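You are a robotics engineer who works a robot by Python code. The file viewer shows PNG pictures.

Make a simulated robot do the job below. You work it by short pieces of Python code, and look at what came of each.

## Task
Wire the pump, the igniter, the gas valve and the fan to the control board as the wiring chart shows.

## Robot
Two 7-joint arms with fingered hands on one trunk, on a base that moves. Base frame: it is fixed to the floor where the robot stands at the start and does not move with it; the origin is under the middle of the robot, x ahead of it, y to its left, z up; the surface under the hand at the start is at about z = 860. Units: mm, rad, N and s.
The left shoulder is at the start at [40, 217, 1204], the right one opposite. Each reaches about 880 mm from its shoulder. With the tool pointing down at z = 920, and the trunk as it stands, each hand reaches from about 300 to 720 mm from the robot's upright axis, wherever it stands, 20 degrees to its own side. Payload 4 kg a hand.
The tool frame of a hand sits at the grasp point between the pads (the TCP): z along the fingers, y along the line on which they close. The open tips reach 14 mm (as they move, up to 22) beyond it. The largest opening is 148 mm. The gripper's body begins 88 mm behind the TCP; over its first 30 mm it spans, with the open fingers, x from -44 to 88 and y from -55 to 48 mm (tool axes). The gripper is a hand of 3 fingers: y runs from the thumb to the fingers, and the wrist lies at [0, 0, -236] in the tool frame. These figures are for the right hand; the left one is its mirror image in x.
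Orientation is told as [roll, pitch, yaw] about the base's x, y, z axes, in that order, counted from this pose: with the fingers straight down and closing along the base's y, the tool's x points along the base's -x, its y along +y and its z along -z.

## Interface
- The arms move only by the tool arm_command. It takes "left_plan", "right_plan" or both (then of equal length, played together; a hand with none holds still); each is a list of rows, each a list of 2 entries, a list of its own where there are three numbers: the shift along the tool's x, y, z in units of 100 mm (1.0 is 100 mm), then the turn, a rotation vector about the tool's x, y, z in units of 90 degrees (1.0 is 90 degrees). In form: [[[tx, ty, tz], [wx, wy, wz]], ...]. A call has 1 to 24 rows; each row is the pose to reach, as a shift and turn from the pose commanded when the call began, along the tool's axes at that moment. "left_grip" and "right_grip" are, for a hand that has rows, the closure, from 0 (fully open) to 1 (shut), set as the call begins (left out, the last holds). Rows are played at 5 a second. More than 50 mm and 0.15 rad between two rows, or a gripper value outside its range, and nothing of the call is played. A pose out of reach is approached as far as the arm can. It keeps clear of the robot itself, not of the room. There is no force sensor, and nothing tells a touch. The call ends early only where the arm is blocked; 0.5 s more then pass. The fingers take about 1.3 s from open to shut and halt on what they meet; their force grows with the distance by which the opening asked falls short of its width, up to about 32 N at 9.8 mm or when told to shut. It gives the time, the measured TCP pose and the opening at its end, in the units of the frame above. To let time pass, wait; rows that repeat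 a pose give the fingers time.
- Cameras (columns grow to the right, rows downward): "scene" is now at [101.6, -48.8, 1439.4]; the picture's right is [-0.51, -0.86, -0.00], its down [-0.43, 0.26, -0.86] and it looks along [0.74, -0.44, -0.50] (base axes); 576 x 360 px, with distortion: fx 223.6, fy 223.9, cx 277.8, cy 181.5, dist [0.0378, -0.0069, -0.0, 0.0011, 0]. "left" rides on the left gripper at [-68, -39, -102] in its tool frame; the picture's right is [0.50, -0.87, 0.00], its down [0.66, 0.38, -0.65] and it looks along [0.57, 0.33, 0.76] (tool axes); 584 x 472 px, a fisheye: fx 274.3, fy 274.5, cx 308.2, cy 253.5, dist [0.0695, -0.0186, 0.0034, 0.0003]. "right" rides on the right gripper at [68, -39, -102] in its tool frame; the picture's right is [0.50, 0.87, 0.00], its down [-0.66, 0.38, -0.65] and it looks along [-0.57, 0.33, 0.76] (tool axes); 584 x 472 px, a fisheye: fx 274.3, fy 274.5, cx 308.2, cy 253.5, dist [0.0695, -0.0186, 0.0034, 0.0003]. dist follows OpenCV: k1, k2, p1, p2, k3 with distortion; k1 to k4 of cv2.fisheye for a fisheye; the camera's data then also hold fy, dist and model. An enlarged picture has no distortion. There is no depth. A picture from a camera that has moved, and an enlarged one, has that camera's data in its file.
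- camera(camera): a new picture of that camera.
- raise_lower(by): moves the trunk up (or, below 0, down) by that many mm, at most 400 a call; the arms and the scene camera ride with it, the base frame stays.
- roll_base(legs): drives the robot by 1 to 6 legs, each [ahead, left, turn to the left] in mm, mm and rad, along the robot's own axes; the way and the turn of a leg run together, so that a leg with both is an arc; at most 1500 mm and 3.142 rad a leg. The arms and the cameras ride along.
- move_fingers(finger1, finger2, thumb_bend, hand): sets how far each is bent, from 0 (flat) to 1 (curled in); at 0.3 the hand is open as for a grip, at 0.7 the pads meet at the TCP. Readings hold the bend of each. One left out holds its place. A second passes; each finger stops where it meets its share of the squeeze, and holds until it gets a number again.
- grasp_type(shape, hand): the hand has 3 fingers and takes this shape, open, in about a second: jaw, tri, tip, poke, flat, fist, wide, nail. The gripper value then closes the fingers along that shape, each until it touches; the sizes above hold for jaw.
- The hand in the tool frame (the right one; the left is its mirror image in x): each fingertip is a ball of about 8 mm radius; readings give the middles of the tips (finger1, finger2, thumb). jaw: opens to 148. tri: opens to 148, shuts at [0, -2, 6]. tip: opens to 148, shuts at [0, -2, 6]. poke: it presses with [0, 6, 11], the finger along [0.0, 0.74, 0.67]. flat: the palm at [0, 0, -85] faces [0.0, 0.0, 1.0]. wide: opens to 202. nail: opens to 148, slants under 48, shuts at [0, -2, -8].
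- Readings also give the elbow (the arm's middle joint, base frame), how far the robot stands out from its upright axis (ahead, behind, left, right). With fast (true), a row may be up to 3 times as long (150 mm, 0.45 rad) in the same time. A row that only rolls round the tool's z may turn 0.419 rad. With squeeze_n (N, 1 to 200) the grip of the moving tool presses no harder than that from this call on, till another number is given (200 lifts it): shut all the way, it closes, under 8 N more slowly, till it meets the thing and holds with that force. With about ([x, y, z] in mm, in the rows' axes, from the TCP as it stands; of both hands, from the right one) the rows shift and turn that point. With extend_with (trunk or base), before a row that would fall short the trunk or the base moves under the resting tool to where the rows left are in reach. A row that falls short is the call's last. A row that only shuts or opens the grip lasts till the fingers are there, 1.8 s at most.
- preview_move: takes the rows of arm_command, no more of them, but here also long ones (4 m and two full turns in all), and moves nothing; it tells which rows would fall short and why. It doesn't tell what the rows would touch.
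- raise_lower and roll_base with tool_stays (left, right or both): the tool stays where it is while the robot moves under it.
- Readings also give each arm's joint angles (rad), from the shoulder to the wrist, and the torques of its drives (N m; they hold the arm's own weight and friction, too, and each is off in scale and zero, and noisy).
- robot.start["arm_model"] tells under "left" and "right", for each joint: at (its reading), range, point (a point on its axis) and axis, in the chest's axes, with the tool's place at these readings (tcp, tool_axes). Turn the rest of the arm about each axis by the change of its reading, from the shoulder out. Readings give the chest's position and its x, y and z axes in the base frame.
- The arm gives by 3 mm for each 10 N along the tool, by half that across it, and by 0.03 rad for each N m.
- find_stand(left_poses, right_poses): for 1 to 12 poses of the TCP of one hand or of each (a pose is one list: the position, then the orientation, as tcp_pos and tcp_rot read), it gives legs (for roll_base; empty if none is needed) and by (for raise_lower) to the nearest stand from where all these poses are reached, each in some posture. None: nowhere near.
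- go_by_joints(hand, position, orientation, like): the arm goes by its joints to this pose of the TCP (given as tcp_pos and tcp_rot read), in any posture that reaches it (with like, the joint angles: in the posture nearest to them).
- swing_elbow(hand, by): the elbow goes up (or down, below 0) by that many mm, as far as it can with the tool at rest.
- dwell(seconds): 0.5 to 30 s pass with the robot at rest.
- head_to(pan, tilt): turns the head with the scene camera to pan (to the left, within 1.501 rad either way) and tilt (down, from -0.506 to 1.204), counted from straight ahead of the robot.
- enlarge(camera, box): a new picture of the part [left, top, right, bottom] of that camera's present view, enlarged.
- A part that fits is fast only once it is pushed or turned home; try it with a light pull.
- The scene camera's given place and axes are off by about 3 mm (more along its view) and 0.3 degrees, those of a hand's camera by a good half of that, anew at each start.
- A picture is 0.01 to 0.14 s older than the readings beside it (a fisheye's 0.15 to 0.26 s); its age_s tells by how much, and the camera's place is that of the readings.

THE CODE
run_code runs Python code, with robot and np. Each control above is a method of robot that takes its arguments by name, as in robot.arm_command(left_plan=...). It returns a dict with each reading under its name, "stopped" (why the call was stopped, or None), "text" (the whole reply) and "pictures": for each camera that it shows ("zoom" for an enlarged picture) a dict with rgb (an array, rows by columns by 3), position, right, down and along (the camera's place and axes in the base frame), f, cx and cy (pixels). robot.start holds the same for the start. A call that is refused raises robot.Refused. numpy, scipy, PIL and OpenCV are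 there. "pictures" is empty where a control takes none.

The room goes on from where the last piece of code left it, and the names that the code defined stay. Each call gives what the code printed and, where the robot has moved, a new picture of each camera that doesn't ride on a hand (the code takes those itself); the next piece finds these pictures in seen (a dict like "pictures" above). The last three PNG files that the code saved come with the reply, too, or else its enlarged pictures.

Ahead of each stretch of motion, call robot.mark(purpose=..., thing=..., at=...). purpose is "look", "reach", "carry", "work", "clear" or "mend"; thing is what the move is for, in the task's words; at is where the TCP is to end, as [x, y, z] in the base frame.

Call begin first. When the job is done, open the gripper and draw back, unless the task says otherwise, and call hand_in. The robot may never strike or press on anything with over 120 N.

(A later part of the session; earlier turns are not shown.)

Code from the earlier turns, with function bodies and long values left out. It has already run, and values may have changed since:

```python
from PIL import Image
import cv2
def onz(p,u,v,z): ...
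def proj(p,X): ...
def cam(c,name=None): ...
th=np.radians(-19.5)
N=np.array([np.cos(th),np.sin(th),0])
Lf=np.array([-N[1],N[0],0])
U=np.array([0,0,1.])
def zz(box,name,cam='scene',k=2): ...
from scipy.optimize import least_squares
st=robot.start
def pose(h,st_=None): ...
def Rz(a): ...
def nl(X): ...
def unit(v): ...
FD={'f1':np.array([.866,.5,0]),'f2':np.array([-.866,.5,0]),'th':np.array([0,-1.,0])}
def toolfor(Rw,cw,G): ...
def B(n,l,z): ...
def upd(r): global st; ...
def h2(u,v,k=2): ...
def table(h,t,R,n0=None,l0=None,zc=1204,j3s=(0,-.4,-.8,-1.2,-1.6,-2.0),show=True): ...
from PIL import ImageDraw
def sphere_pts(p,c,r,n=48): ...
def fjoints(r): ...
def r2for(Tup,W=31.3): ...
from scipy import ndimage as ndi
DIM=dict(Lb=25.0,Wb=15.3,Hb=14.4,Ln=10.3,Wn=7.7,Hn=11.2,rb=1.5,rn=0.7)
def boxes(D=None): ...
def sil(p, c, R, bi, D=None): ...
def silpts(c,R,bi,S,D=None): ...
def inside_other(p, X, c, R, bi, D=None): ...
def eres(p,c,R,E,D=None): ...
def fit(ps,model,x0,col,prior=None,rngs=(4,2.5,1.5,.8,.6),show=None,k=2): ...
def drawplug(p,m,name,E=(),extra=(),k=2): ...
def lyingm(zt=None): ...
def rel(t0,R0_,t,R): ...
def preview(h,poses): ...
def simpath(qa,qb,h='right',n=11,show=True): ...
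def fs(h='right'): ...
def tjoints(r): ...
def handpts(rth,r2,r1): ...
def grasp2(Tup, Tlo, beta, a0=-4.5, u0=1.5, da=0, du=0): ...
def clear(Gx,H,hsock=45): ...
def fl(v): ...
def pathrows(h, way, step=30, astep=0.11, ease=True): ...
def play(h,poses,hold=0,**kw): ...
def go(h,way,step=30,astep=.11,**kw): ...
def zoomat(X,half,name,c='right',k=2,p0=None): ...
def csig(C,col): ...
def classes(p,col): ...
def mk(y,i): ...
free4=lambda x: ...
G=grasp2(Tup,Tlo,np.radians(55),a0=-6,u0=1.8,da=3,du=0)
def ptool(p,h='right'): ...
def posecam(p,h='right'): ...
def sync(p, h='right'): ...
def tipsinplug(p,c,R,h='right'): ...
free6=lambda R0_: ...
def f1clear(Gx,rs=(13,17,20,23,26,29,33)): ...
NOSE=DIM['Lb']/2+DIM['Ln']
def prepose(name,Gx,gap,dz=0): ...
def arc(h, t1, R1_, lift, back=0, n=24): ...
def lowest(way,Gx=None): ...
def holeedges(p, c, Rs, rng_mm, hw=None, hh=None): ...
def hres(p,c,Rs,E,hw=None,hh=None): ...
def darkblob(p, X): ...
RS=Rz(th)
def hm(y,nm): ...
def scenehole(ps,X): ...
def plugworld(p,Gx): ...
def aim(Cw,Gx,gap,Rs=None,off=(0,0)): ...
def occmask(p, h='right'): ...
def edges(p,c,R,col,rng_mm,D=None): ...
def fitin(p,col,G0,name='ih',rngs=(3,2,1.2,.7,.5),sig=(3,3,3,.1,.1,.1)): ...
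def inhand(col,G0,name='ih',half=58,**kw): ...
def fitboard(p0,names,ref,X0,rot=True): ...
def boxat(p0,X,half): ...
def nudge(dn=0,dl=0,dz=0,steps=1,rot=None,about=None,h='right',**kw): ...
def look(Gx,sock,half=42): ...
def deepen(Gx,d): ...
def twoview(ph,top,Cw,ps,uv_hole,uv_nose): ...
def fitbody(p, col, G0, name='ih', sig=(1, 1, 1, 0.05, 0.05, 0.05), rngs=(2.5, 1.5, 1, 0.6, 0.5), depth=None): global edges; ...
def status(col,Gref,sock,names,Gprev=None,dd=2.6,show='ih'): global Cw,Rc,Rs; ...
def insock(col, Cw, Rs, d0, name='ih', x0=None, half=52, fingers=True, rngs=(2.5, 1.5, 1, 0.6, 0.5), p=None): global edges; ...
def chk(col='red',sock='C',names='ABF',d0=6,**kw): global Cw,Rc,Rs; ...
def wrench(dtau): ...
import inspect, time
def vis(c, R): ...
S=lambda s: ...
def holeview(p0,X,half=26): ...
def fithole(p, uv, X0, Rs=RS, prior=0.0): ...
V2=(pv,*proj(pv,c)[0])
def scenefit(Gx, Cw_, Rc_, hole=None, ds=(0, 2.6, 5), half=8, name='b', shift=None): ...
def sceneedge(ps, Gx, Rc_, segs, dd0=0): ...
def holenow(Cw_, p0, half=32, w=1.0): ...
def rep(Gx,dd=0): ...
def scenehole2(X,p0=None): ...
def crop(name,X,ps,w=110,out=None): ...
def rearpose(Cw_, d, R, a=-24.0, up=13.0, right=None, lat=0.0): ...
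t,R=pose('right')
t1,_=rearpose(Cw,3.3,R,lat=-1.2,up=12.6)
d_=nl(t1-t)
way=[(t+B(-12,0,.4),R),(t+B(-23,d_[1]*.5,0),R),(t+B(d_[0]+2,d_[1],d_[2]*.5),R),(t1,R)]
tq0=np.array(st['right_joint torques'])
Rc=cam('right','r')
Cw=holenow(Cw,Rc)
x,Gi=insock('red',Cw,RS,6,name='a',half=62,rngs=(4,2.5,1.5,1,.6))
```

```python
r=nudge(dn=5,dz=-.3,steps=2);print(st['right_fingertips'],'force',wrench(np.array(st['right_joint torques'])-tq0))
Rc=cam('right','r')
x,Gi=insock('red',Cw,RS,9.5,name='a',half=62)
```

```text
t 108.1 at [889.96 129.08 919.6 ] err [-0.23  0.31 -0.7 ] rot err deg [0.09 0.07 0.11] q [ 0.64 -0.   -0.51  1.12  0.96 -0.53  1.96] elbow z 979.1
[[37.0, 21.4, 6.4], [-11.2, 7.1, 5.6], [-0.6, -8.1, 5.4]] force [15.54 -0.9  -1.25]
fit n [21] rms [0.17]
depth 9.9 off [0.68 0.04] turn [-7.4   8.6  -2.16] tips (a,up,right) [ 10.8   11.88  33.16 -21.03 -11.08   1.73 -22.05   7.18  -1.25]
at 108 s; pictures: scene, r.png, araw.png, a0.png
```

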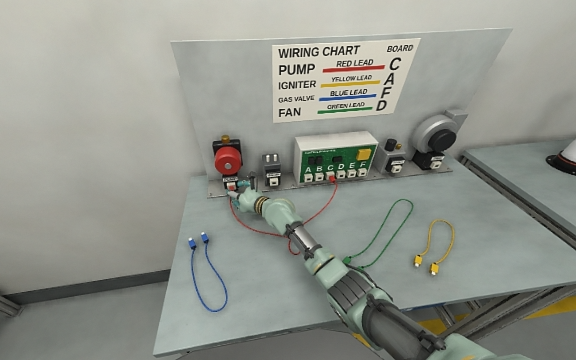

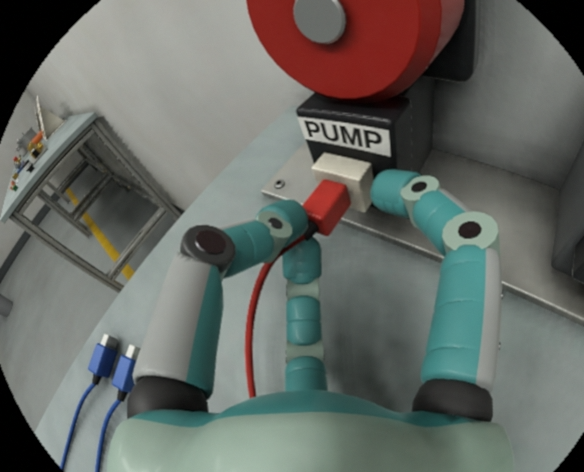

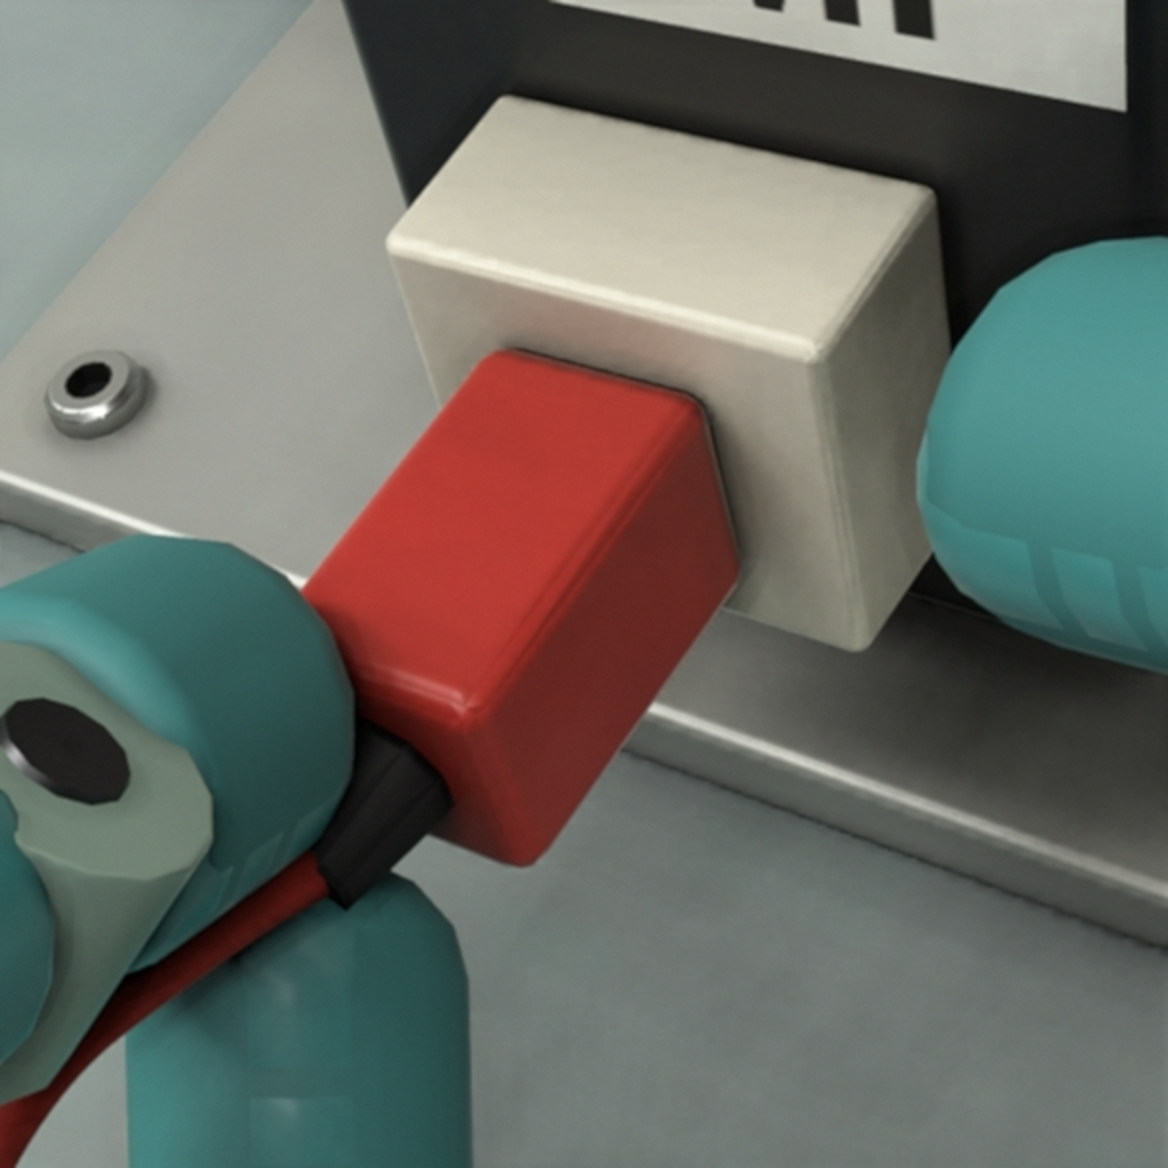

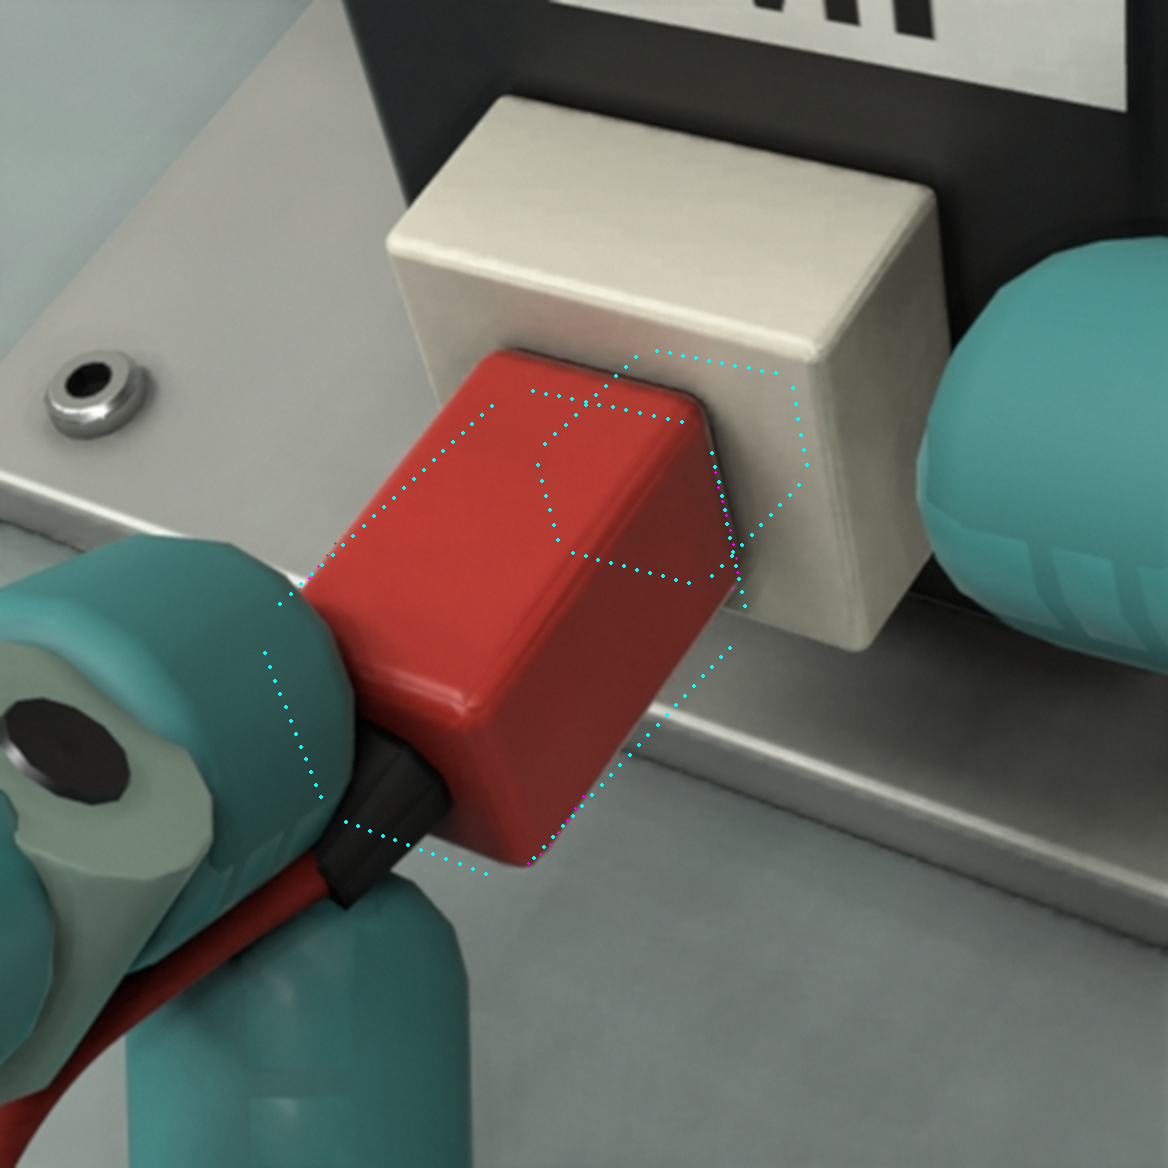

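```python
HD=dict(DIM);HD.update(Lb=14,Wb=30,Hb=26,rb=1.0)
def housedges(p,c,D,rg,Rs=RS):
    if '_h' not in p: p['_h']=cv2.GaussianBlur(p['rgb'],(0,0),.8).astype(float)
    g3=p['_h'];cc=c+Rs[:,0]*D['Lb']/2;S=sil(p,cc,Rs,0,D);X,Nn=silpts(cc,Rs,0,S,D);uv=proj(p,X);nv=(proj(p,X+Nn*.2)-uv)/.2;out=[]
    for k in range(len(S)):
        ax_=int(np.argmin(np.abs(S[k][0])));tg=unit(proj(p,X[k]+Rs[:,ax_]*.2)[0]-uv[k]);n2=np.array([tg[1],-tg[0]]);s_=n2@nv[k];n2*=np.sign(s_);s_=abs(s_)
        w=max(rg*s_,2.5);off=max(2.5,.6*s_);t=np.arange(-w-off,w+off+.01,.5);P=uv[k]+np.outer(t,n2)
        if P.min()<0 or P[:,0].max()>g3.shape[1]-1 or P[:,1].max()>g3.shape[0]-1:continue
        C=np.stack([ndi.map_coordinates(g3[...,ch],[P[:,1],P[:,0]],order=1) for ch in range(3)],1);m=int(off*2);v=C.mean(1)
        warm=(C[:,0]-C[:,2])/(v+5);cream=(warm>.06)&(warm<.33)&(np.abs(C[:,0]-C[:,1])<.1*v+2)&(v>45)
        grey=(C.max(1)-C.min(1))<.13*v+5;board=(C[:,1]>C[:,0]*1.3)&(C[:,1]>C[:,2]*1.2)&(v<75)
        ok=np.zeros(len(t),bool);ok[m:-m]=cream[:-2*m]&((grey[2*m:]&(warm[2*m:]<warm[:-2*m]-.02))|board[2*m:])&(np.abs(v[:-2*m]-v[2*m:])>10)
        if not ok.any():continue
        g=np.abs(np.gradient(ndi.gaussian_filter1d(v,1)));i=np.argmax(np.where(ok,g,-1e9))
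        if not(g[i]>=g[i-1] and g[i]>=g[i+1]):continue
        dd=(g[i-1]-g[i+1])/(2*(g[i-1]-2*g[i]+g[i+1])-1e-9);out.append((0,S[k],uv[k]+n2*(t[i]+.5*dd),n2,s_))
    return out
def drawhous(p,c,D,E,name,Rs=RS):
    im=Image.fromarray(p['rgb']);im=im.resize((im.width*2,im.height*2),Image.BICUBIC);d=ImageDraw.Draw(im);cc=c+Rs[:,0]*D['Lb']/2
    for u,v in proj(p,silpts(cc,Rs,0,sil(p,cc,Rs,0,D),D)[0])*2+.5:d.ellipse([u-1.5,v-1.5,u+1.5,v+1.5],fill='cyan')
    for e_ in E:u,v=e_[2]*2+.5;d.ellipse([u-1.2,v-1.2,u+1.2,v+1.2],fill='magenta')
    im.save(name+'.png')
pv=V2[0];c0=B(924.02,133.17,912.36);y=np.array([14,30,26,0,0.])
mkD=lambda y:{**HD,'Lb':y[0],'Wb':y[1],'Hb':y[2]}
for rg in(2.5,1.2,.6):
    E=housedges(pv,c0+U*y[3]+Lf*y[4],mkD(y),rg);r_=least_squares(lambda y:np.r_[eres(pv,c0+U*y[3]+Lf*y[4]+N*y[0]/2,RS,E,mkD(y)),y[3:]*10],y,loss='soft_l1',f_scale=.1);y=r_.x
print(len(E),y,np.sqrt(np.mean(r_.fun**2)));drawhous(pv,c0,mkD(y),E,'a')
```

```text
72 [14.1  29.52 25.4   0.35 -0.  ] 0.41174923333795427
at 108 s; pictures: a.png
```

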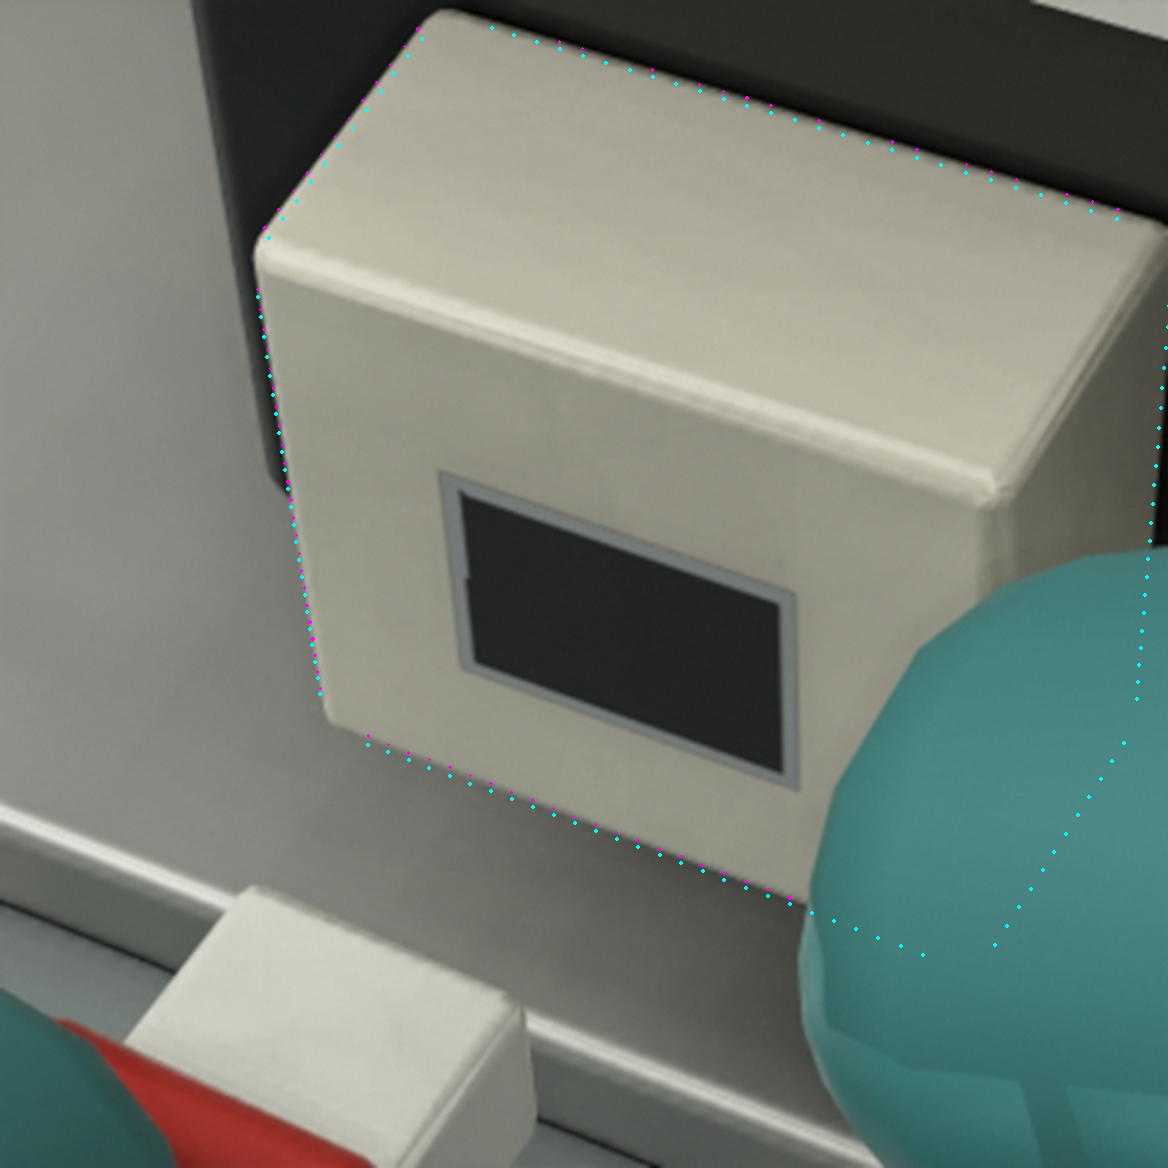

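```python
y=np.array([14,29.5,25.4,.25])
for rg in(1.2,.6,.4):
    E=housedges(pv,c0+N*y[3],mkD(y),rg);r_=least_squares(lambda y:eres(pv,c0+N*(y[3]+y[0]/2),RS,E,mkD(y)),y,loss='soft_l1',f_scale=.1);y=r_.x
print(len(E),y,np.sqrt(np.mean(r_.fun**2)));HD=mkD(y);HN=y[3]
def fithous(Cw_,p0,half=44,name=None,w=.15,rngs=(3,2,1.2,.6,.4),p=None):
    p=p or robot.enlarge(camera='right',box=boxat(p0,Cw_+N*5,half))['pictures']['zoom'];c=Cw_+N*HN;c00=c.copy();d=unit(c-p['position'])
    for rg in rngs:
        E=housedges(p,c,HD,rg);r_=least_squares(lambda y:np.r_[eres(p,y+N*HD['Lb']/2,RS,E,HD),(y-c00)@d*w,(y-c00)*.01],c,loss='soft_l1',f_scale=max(.1,rg/6));c=r_.x
    print('housing n',len(E),'rms %.3f'%np.sqrt(np.mean(r_.fun[:-4]**2)),nl(c-N*HN),'moved',nl(c-c00))
    if name: drawhous(p,c,HD,E,name)
    return c-N*HN
def depthnow(col,d0,half=58,**kw):
    global Rc,Cw
    Rc=robot.camera(camera='right')['pictures']['right'];Cw=fithous(Cw,Rc,name='h')
    return insock(col,Cw,RS,d0,name='a',half=half,rngs=(3.5,2.5,1.5,1,.6,.5),**kw)
x,Gi=depthnow('red',9.3)
```

```text
73 [13.86 30.05 25.72  0.42] 0.021467130298578104
housing n 59 rms 0.048 [926.68 135.72 913.95] moved [0.92 1.93 2.39]
fit n [66] rms [0.02]
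depth 10.1 off [0.02 0.07] turn [-2.34  0.29  0.4 ] tips (a,up,right) [ 10.28  12.51  33.07 -23.46  -8.38   2.18 -21.66   9.49  -2.37]
at 108 s; pictures: h.png, araw.png, a0.png
```

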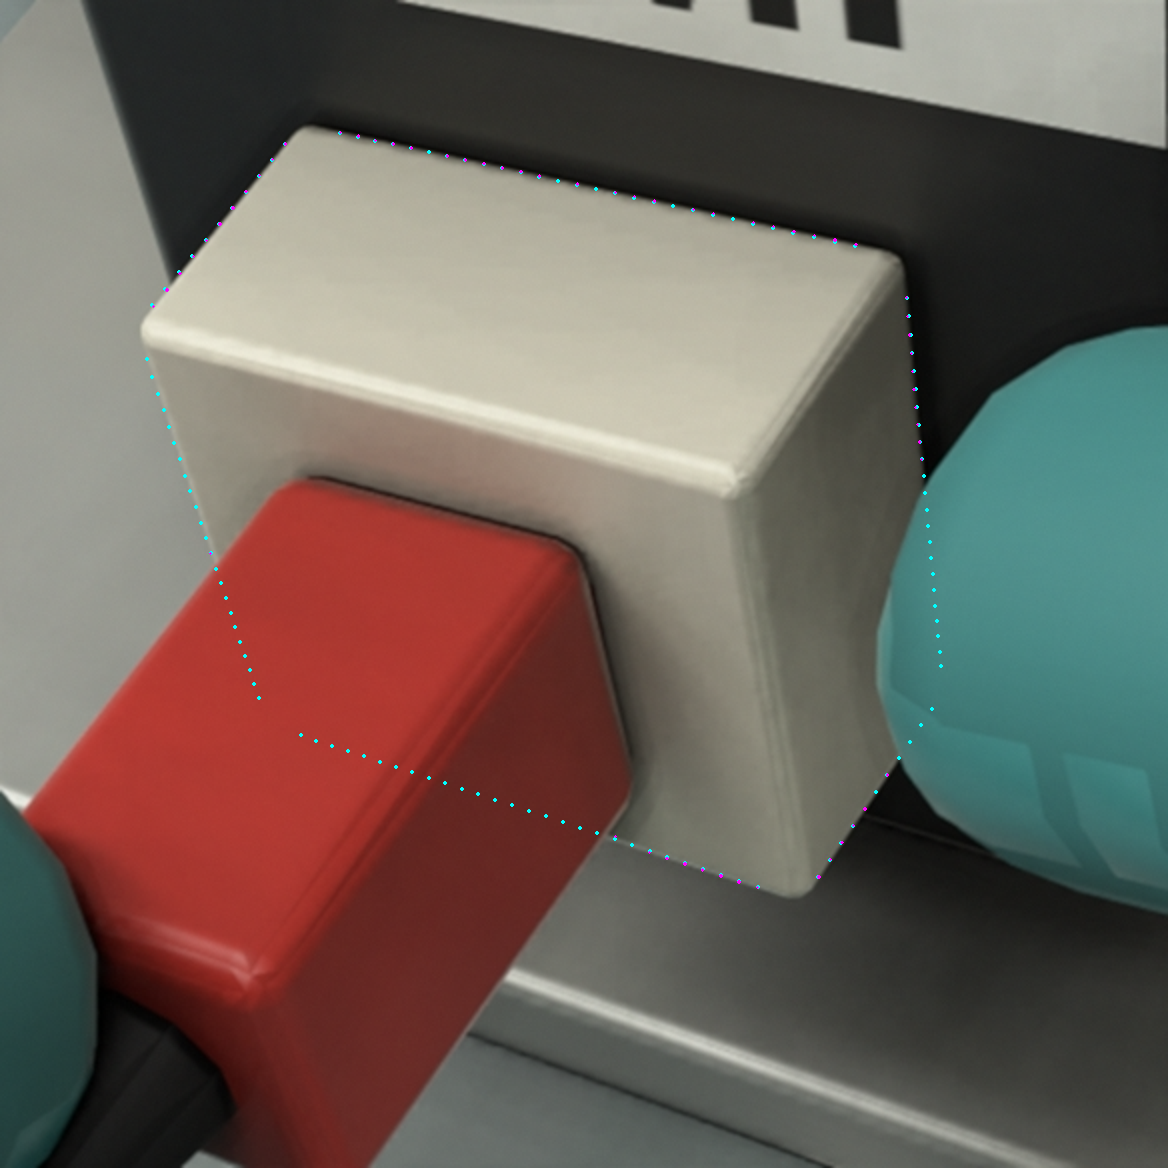

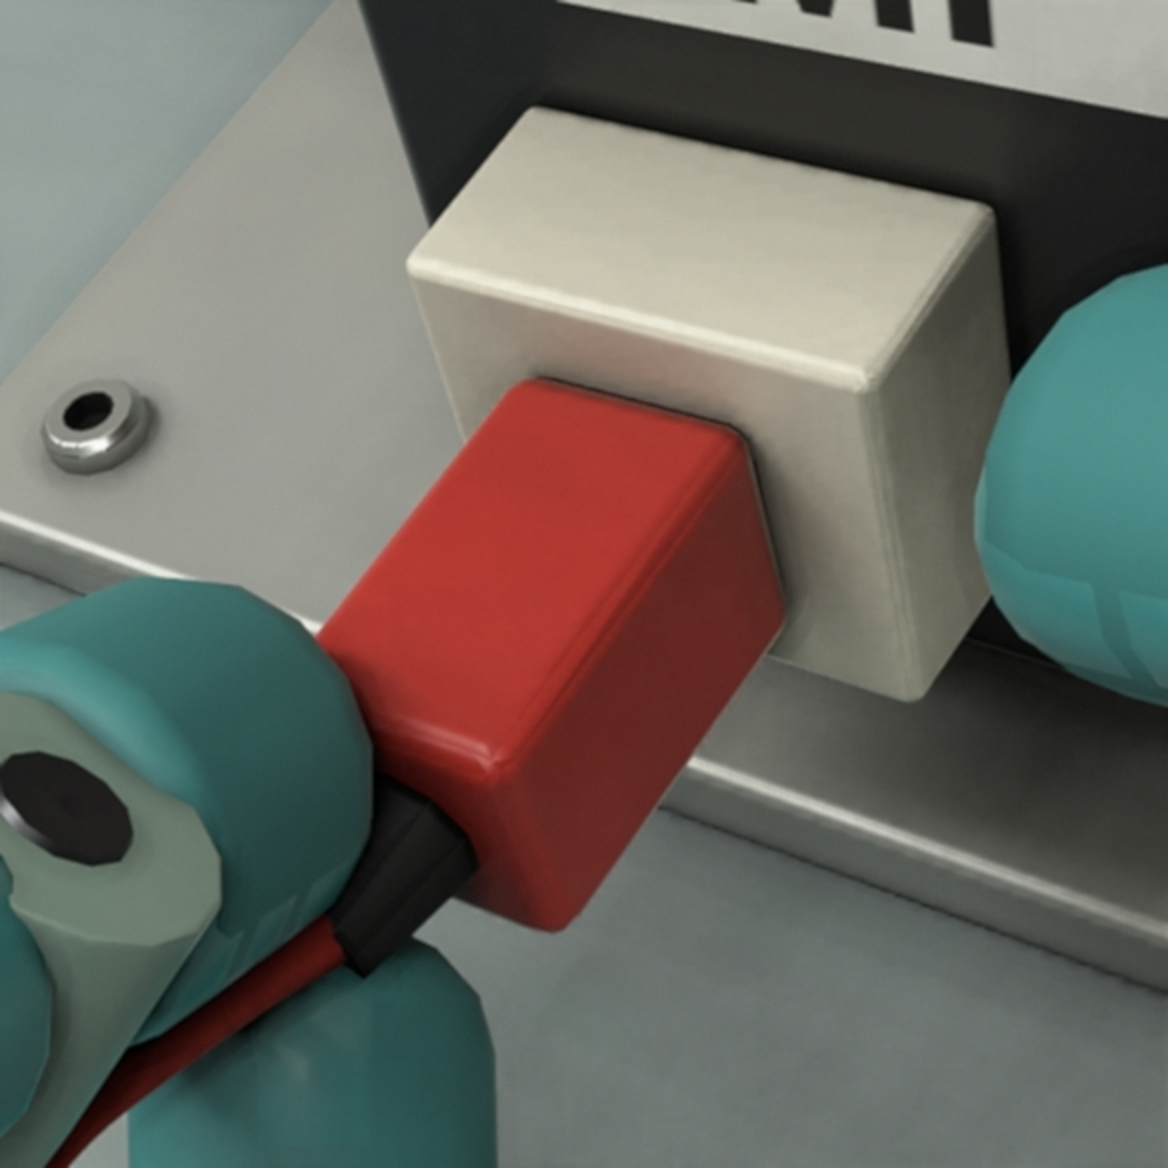

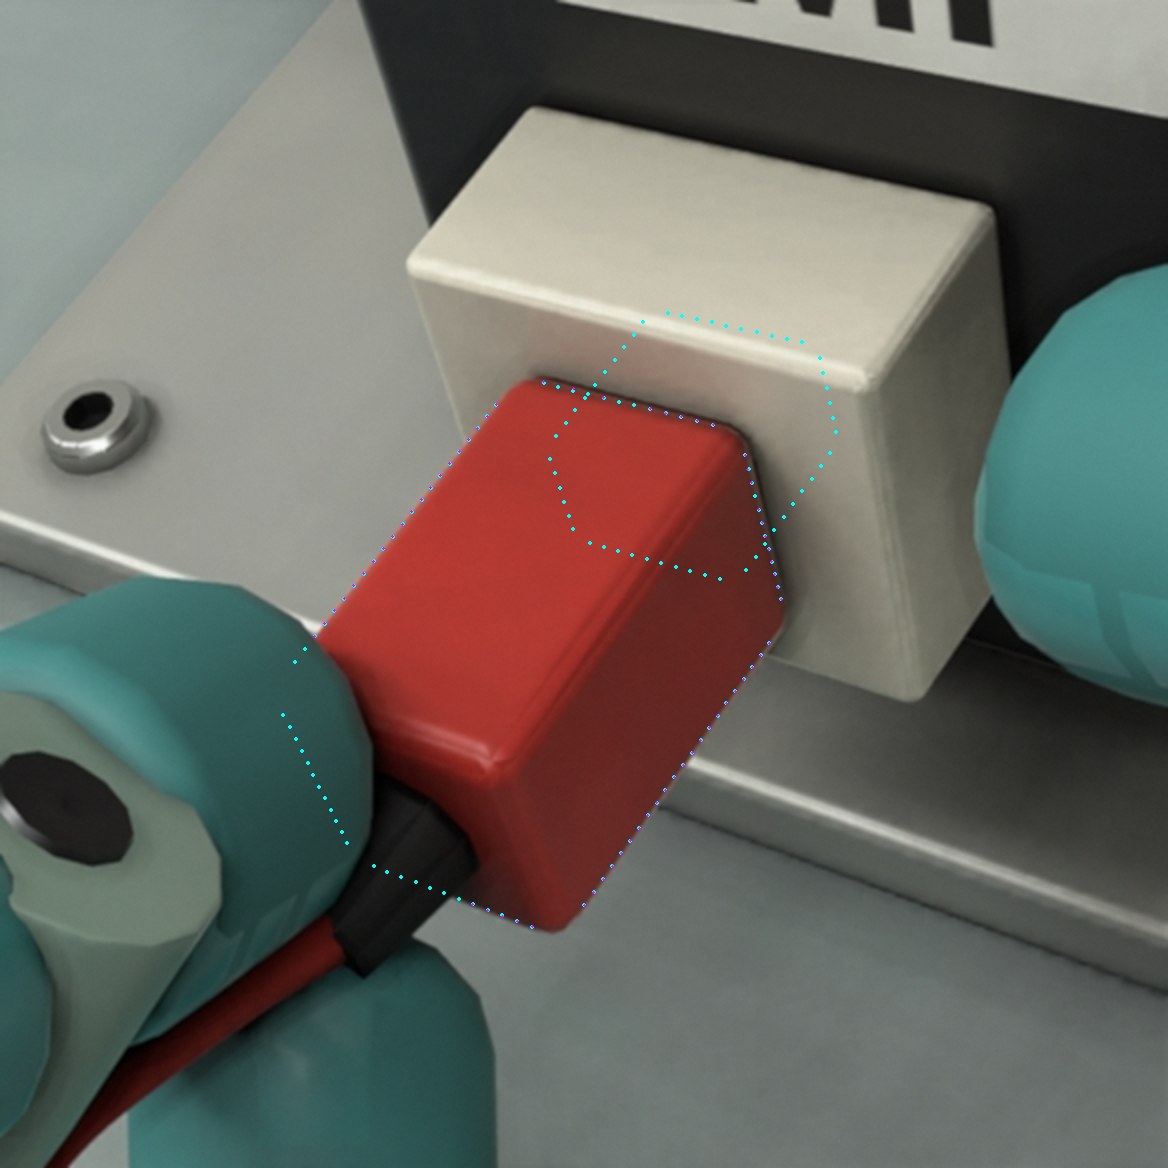

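```python
robot.mark(purpose='work',thing='red plug in the pump socket: light pull to check it',at=fl(pose('right')[0]-N*9))
r=nudge(dn=-14,dz=1,steps=3);print(st['right_fingertips'],'force',wrench(np.array(st['right_joint torques'])-tq0))
x,Gi=depthnow('red',10)
```

```text
t 109.4 at [883.61 128.42 921.9 ] err [ 7.65 -0.66  1.3 ] rot err deg [-0.11 -0.24 -0.52] q [ 0.59 -0.01 -0.48  1.2   0.89 -0.57  2.02] elbow z 970.9
[[37.0, 21.4, 6.4], [-14.6, -1.5, 3.9], [0.0, -8.4, 7.0]] force [-4.09  0.86 -0.28]
housing n 50 rms 0.096 [925.39 134.55 911.9 ] moved [-1.29 -1.17 -2.05]
fit n [71] rms [0.02]
depth 10.0 off [-0.05  0.12] turn [-2.74  1.16  1.06] tips (a,up,right) [  5.15  15.62  33.89 -33.28  -1.28  -3.93 -24.44  12.56  -3.16]
at 109 s; pictures: scene, h.png, araw.png, a0.png
```

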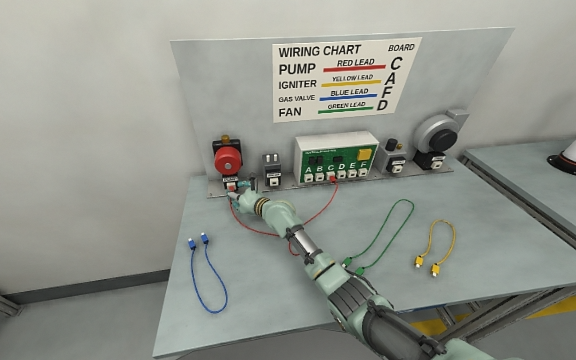

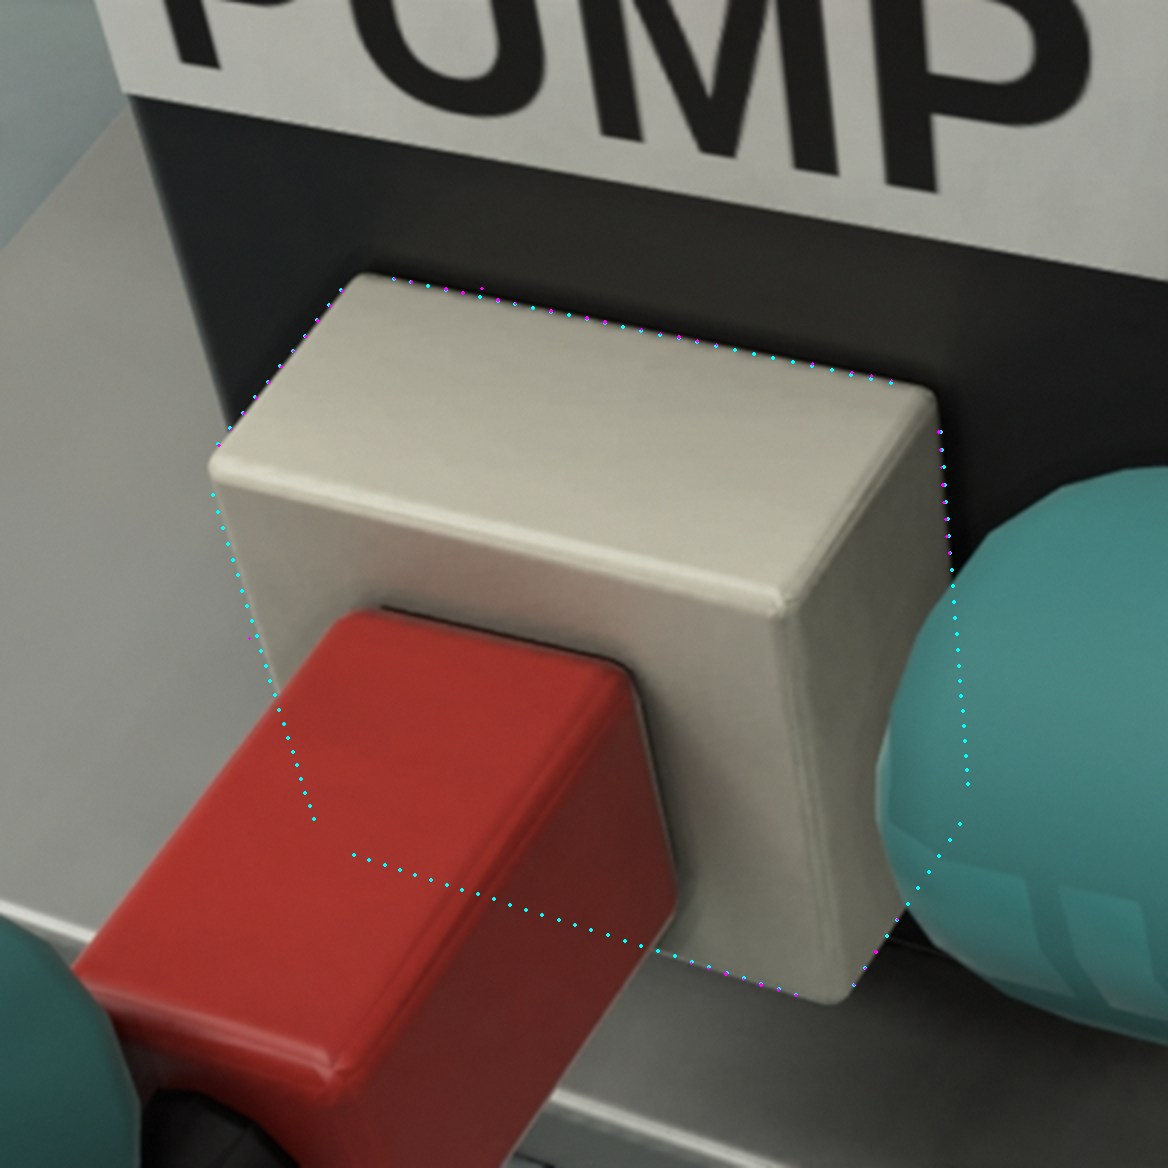

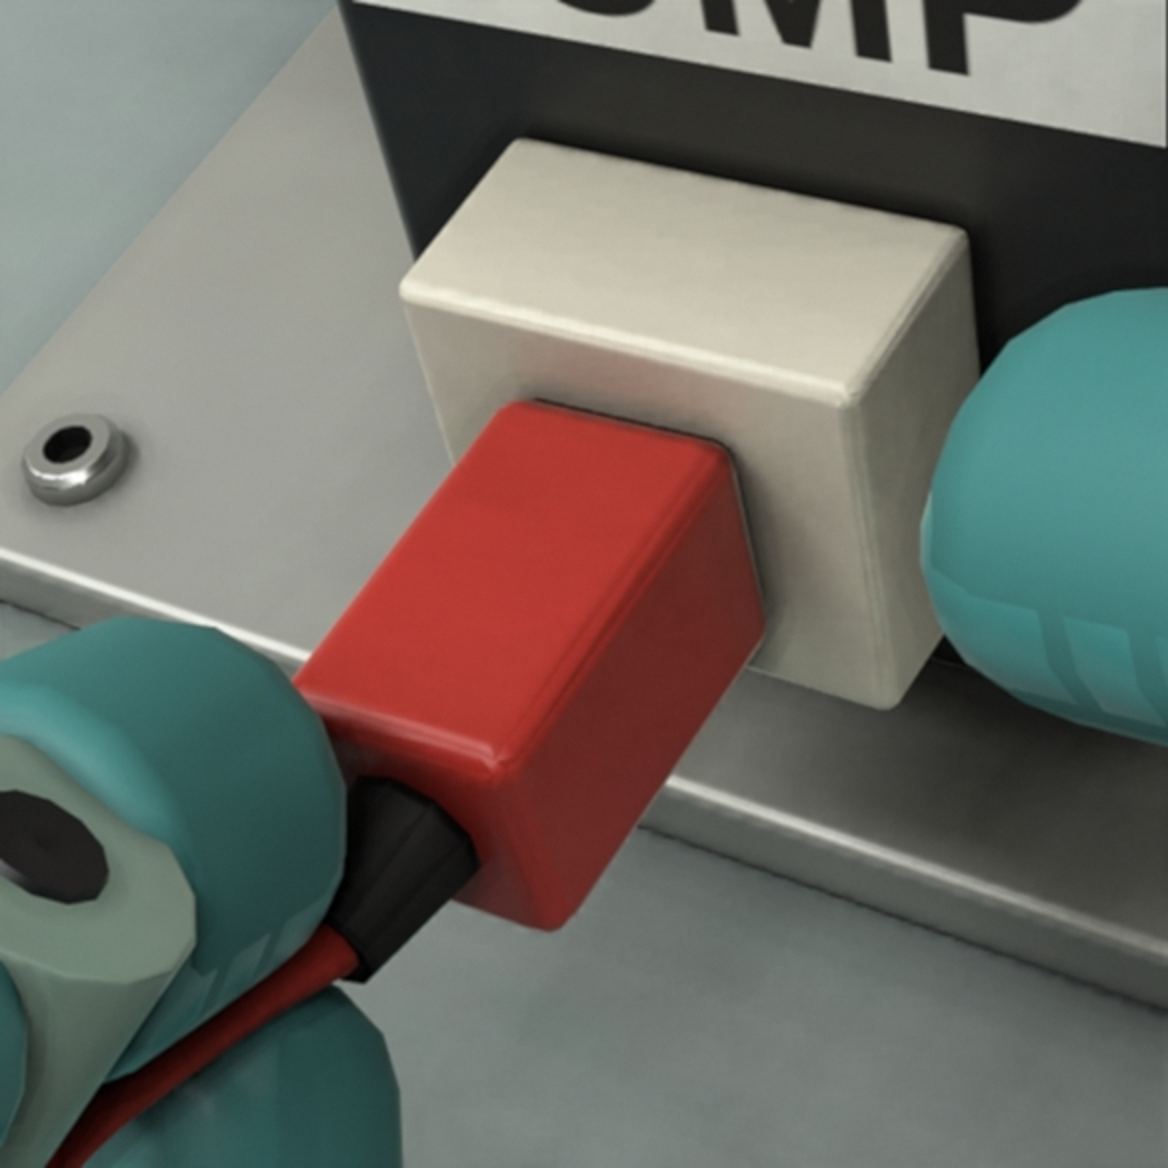

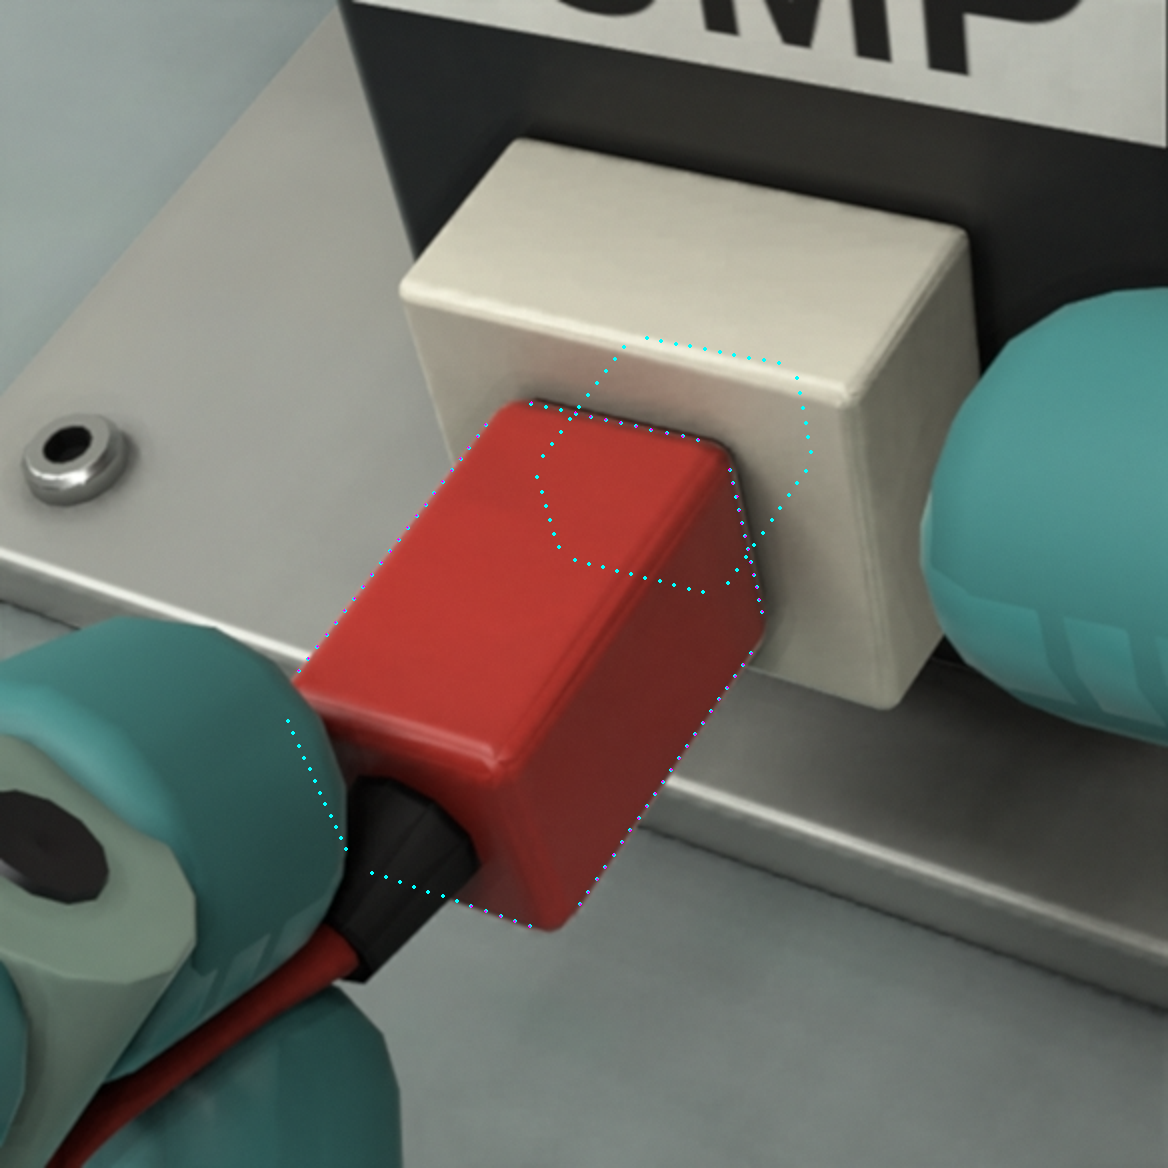

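```python
robot.mark(purpose='clear',thing='red plug in the pump socket',at=fl(pose('right')[0]+B(-32,-60,10)))
r=upd(robot.move_fingers(finger1=0.575,finger2=0.56,hand='right'));print(st['right_bend'],st['right_fingertips'])
ps=zz([330,185,490,285],'b');pb=zz([140,225,290,319],'a')
```

```text
[0.57, 0.56, 0.7] [[28.0, 16.3, 6.0], [-28.6, 17.7, 6.8], [-0.8, -7.9, 6.0]]
at 110 s; pictures: scene, b.png, a.png
```

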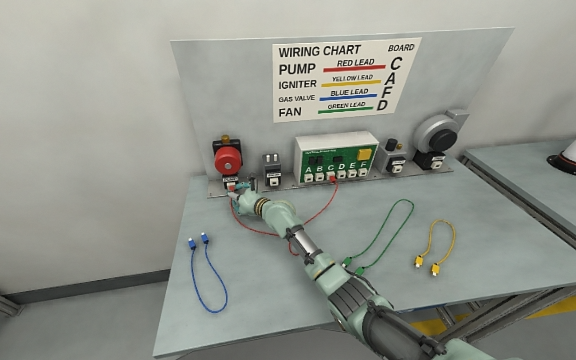

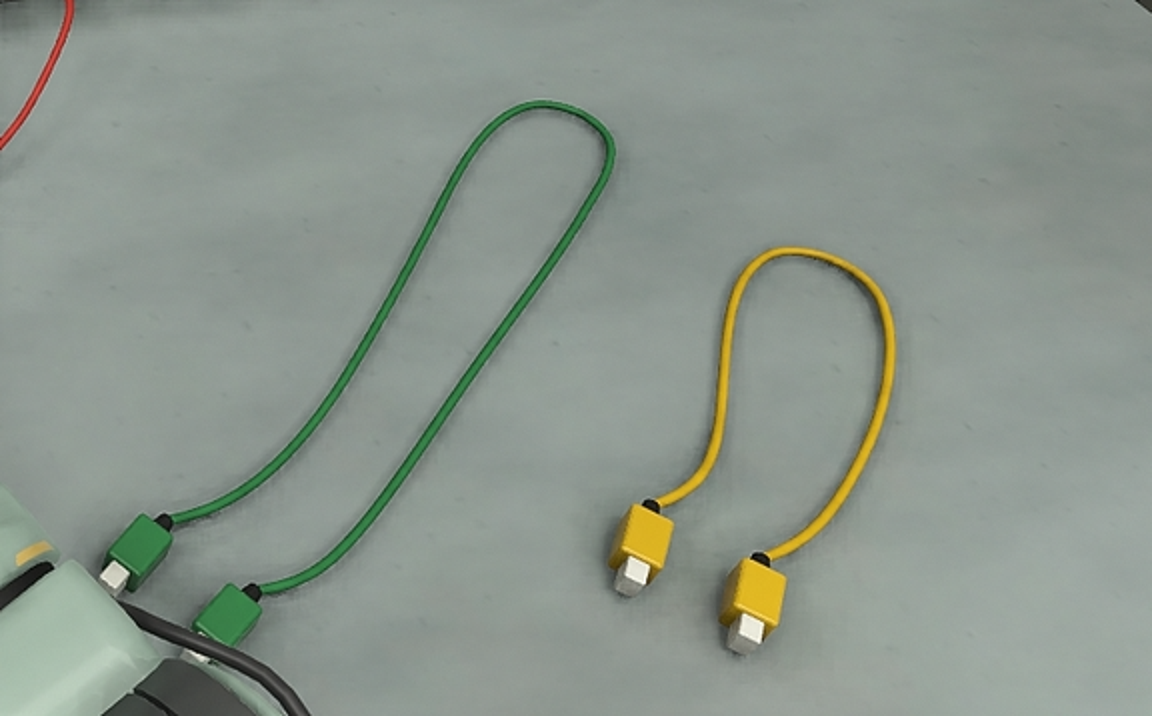

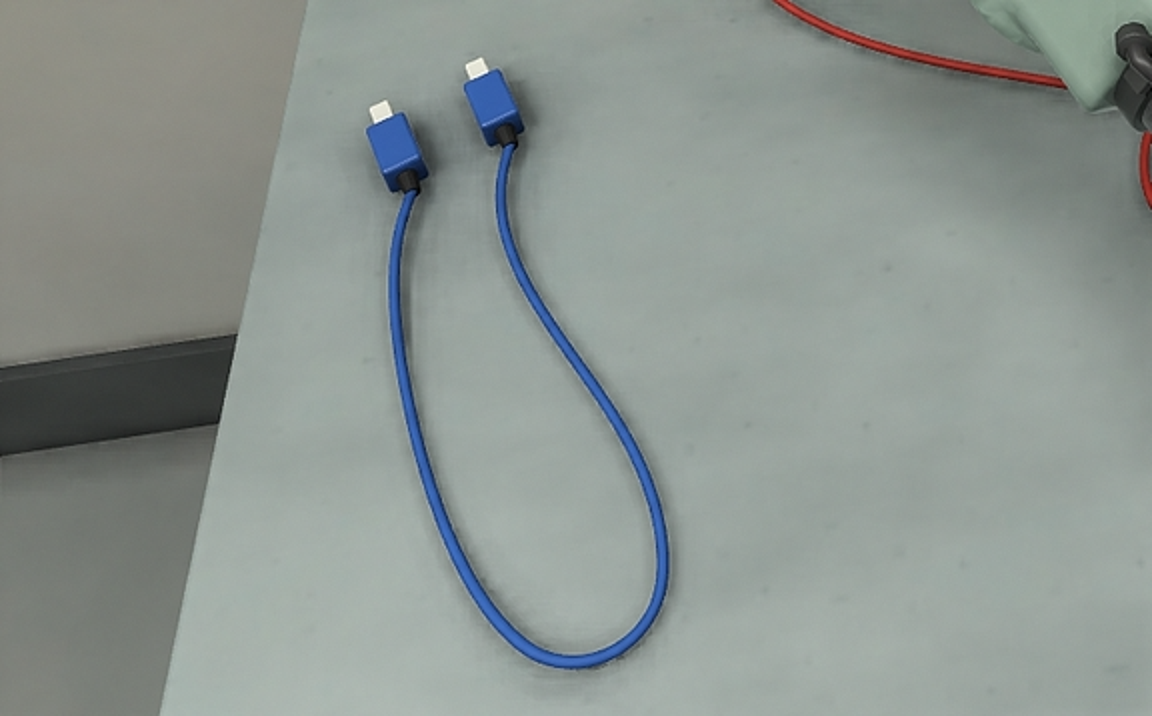

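```python
def trace(p,uvs,z=863-9):
    P=np.array([nl(onz(p,*h2(u,v),z)) for u,v in uvs]);print('length %.0f'%np.linalg.norm(np.diff(P,axis=0),axis=1).sum(),P[:,:2].round().tolist())
trace(ps,[(658,504),(695,482),(718,435),(725,350),(738,285),(760,258),(795,250),(850,268),(882,300),(890,350),(880,415),(850,485),(815,530),(770,557)])
trace(ps,[(172,520),(230,498),(290,450),(350,370),(410,265),(460,170),(500,120),(545,103),(590,118),(611,155),(590,205),(520,305),(430,430),(370,515),(320,568),(260,592)])
trace(pb,[(411,192),(395,260),(400,360),(425,470),(465,575),(520,645),(575,662),(630,645),(660,595),(658,520),(620,425),(560,340),(515,260),(501,200),(510,147)])
for nm,p,tail,nose in[('y1',ps,(650,512),(632,580)),('y2',ps,(759,566),(746,638)),('g1',ps,(160,526),(112,580)),('b1',pb,(406,176),(379,112)),('b2',pb,(505,130),(475,68))]:
    a,b=onz(p,*h2(*tail),868.7-9),onz(p,*h2(*nose),868.7-9);d=unit(b-a);print(nm,nl(a+d*12.6),'yaw',np.degrees(np.arctan2(d@Lf,d@N)).round(),np.linalg.norm(b-a).round())
```

```text
length 421 [[587.0, -425.0], [594.0, -447.0], [613.0, -472.0], [654.0, -504.0], [686.0, -534.0], [700.0, -555.0], [701.0, -575.0], [687.0, -594.0], [668.0, -595.0], [642.0, -579.0], [612.0, -549.0], [582.0, -512.0], [566.0, -482.0], [558.0, -456.0]]
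length 756 [[612.0, -218.0], [618.0, -247.0], [635.0, -282.0], [670.0, -328.0], [722.0, -385.0], [775.0, -441.0], [804.0, -481.0], [812.0, -511.0], [798.0, -528.0], [772.0, -524.0], [743.0, -493.0], [692.0, -425.0], [635.0, -348.0], [601.0, -302.0], [582.0, -270.0], [576.0, -241.0]]
length 450 [[711.0, 255.0], [682.0, 258.0], [639.0, 251.0], [596.0, 237.0], [557.0, 219.0], [532.0, 199.0], [524.0, 181.0], [526.0, 163.0], [540.0, 154.0], [565.0, 155.0], [602.0, 169.0], [638.0, 192.0], [674.0, 211.0], [702.0, 219.0], [727.0, 217.0]]
y1 [ 572.3  -406.14  859.7 ] yaw 136.0 37.0
y2 [ 543.19 -435.3   859.7 ] yaw 137.0 37.0
g1 [ 599.78 -199.47  859.7 ] yaw 125.0 35.0
b1 [726.88 261.55 859.7 ] yaw 24.0 36.0
b2 [742.77 223.79 859.7 ] yaw 24.0 37.0
at 110 s; pictures: none, as the robot has not moved
```

```python
def best(t,R,n0,l0,zc,j3s=(1.2,.6,0,-.5,-1,-1.5,-2,-2.4)):
    out={}
    for q,m,el in table('right',t,R,n0=n0,l0=l0,zc=zc,j3s=j3s,show=False):
        k=q[5]>0
        if el[2]>940 and(k not in out or m>out[k][1]):out[k]=(q,m,el)
    return out
t0=time.time()
for yaw in(180,220):
    for l0 in(-450,-300,-150):
        o=best(*toolfor(Rz(th+np.radians(yaw)),B(590,-395,868.5),G),184,l0,1259,j3s=(-1,-1.5,-2,-2.4))
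        for k in o: print(yaw,l0,o[k][0],'%.2f'%o[k][1],nl(o[k][2]).round())
print(time.time()-t0)
```

```text
180 -300 [ 1.38  0.08 -2.4   0.72 -2.86 -2.15 -1.22] 0.00 [ 576. -522. 1172.]
180 -300 [ 1.28  0.15 -2.    0.72 -1.65  2.3   0.47] 0.55 [ 568. -542. 1146.]
180 -150 [ 1.39  0.33 -2.4   0.74 -2.96 -2.25 -1.36] -0.09 [ 563. -464. 1176.]
180 -150 [ 1.29  0.4  -2.    0.74 -1.88  2.44  0.15] 0.42 [ 551. -482. 1152.]
220 -300 [ 1.32 -0.2  -2.4   0.53 -3.03 -2.53 -1.38] -0.17 [ 559. -423. 1152.]
220 -300 [ 1.32 -0.2  -2.4   0.53 -1.91  2.53 -0.25] 0.17 [ 558. -422. 1152.]
220 -150 [ 1.31  0.25 -2.    0.94  2.85 -2.6  -1.26] 0.01 [ 566. -430. 1155.]
220 -150 [ 1.31  0.25 -2.    0.93 -2.42  2.6  -0.25] 0.26 [ 566. -430. 1155.]
2.4380125999450684
at 110 s; pictures: none, as the robot has not moved
```

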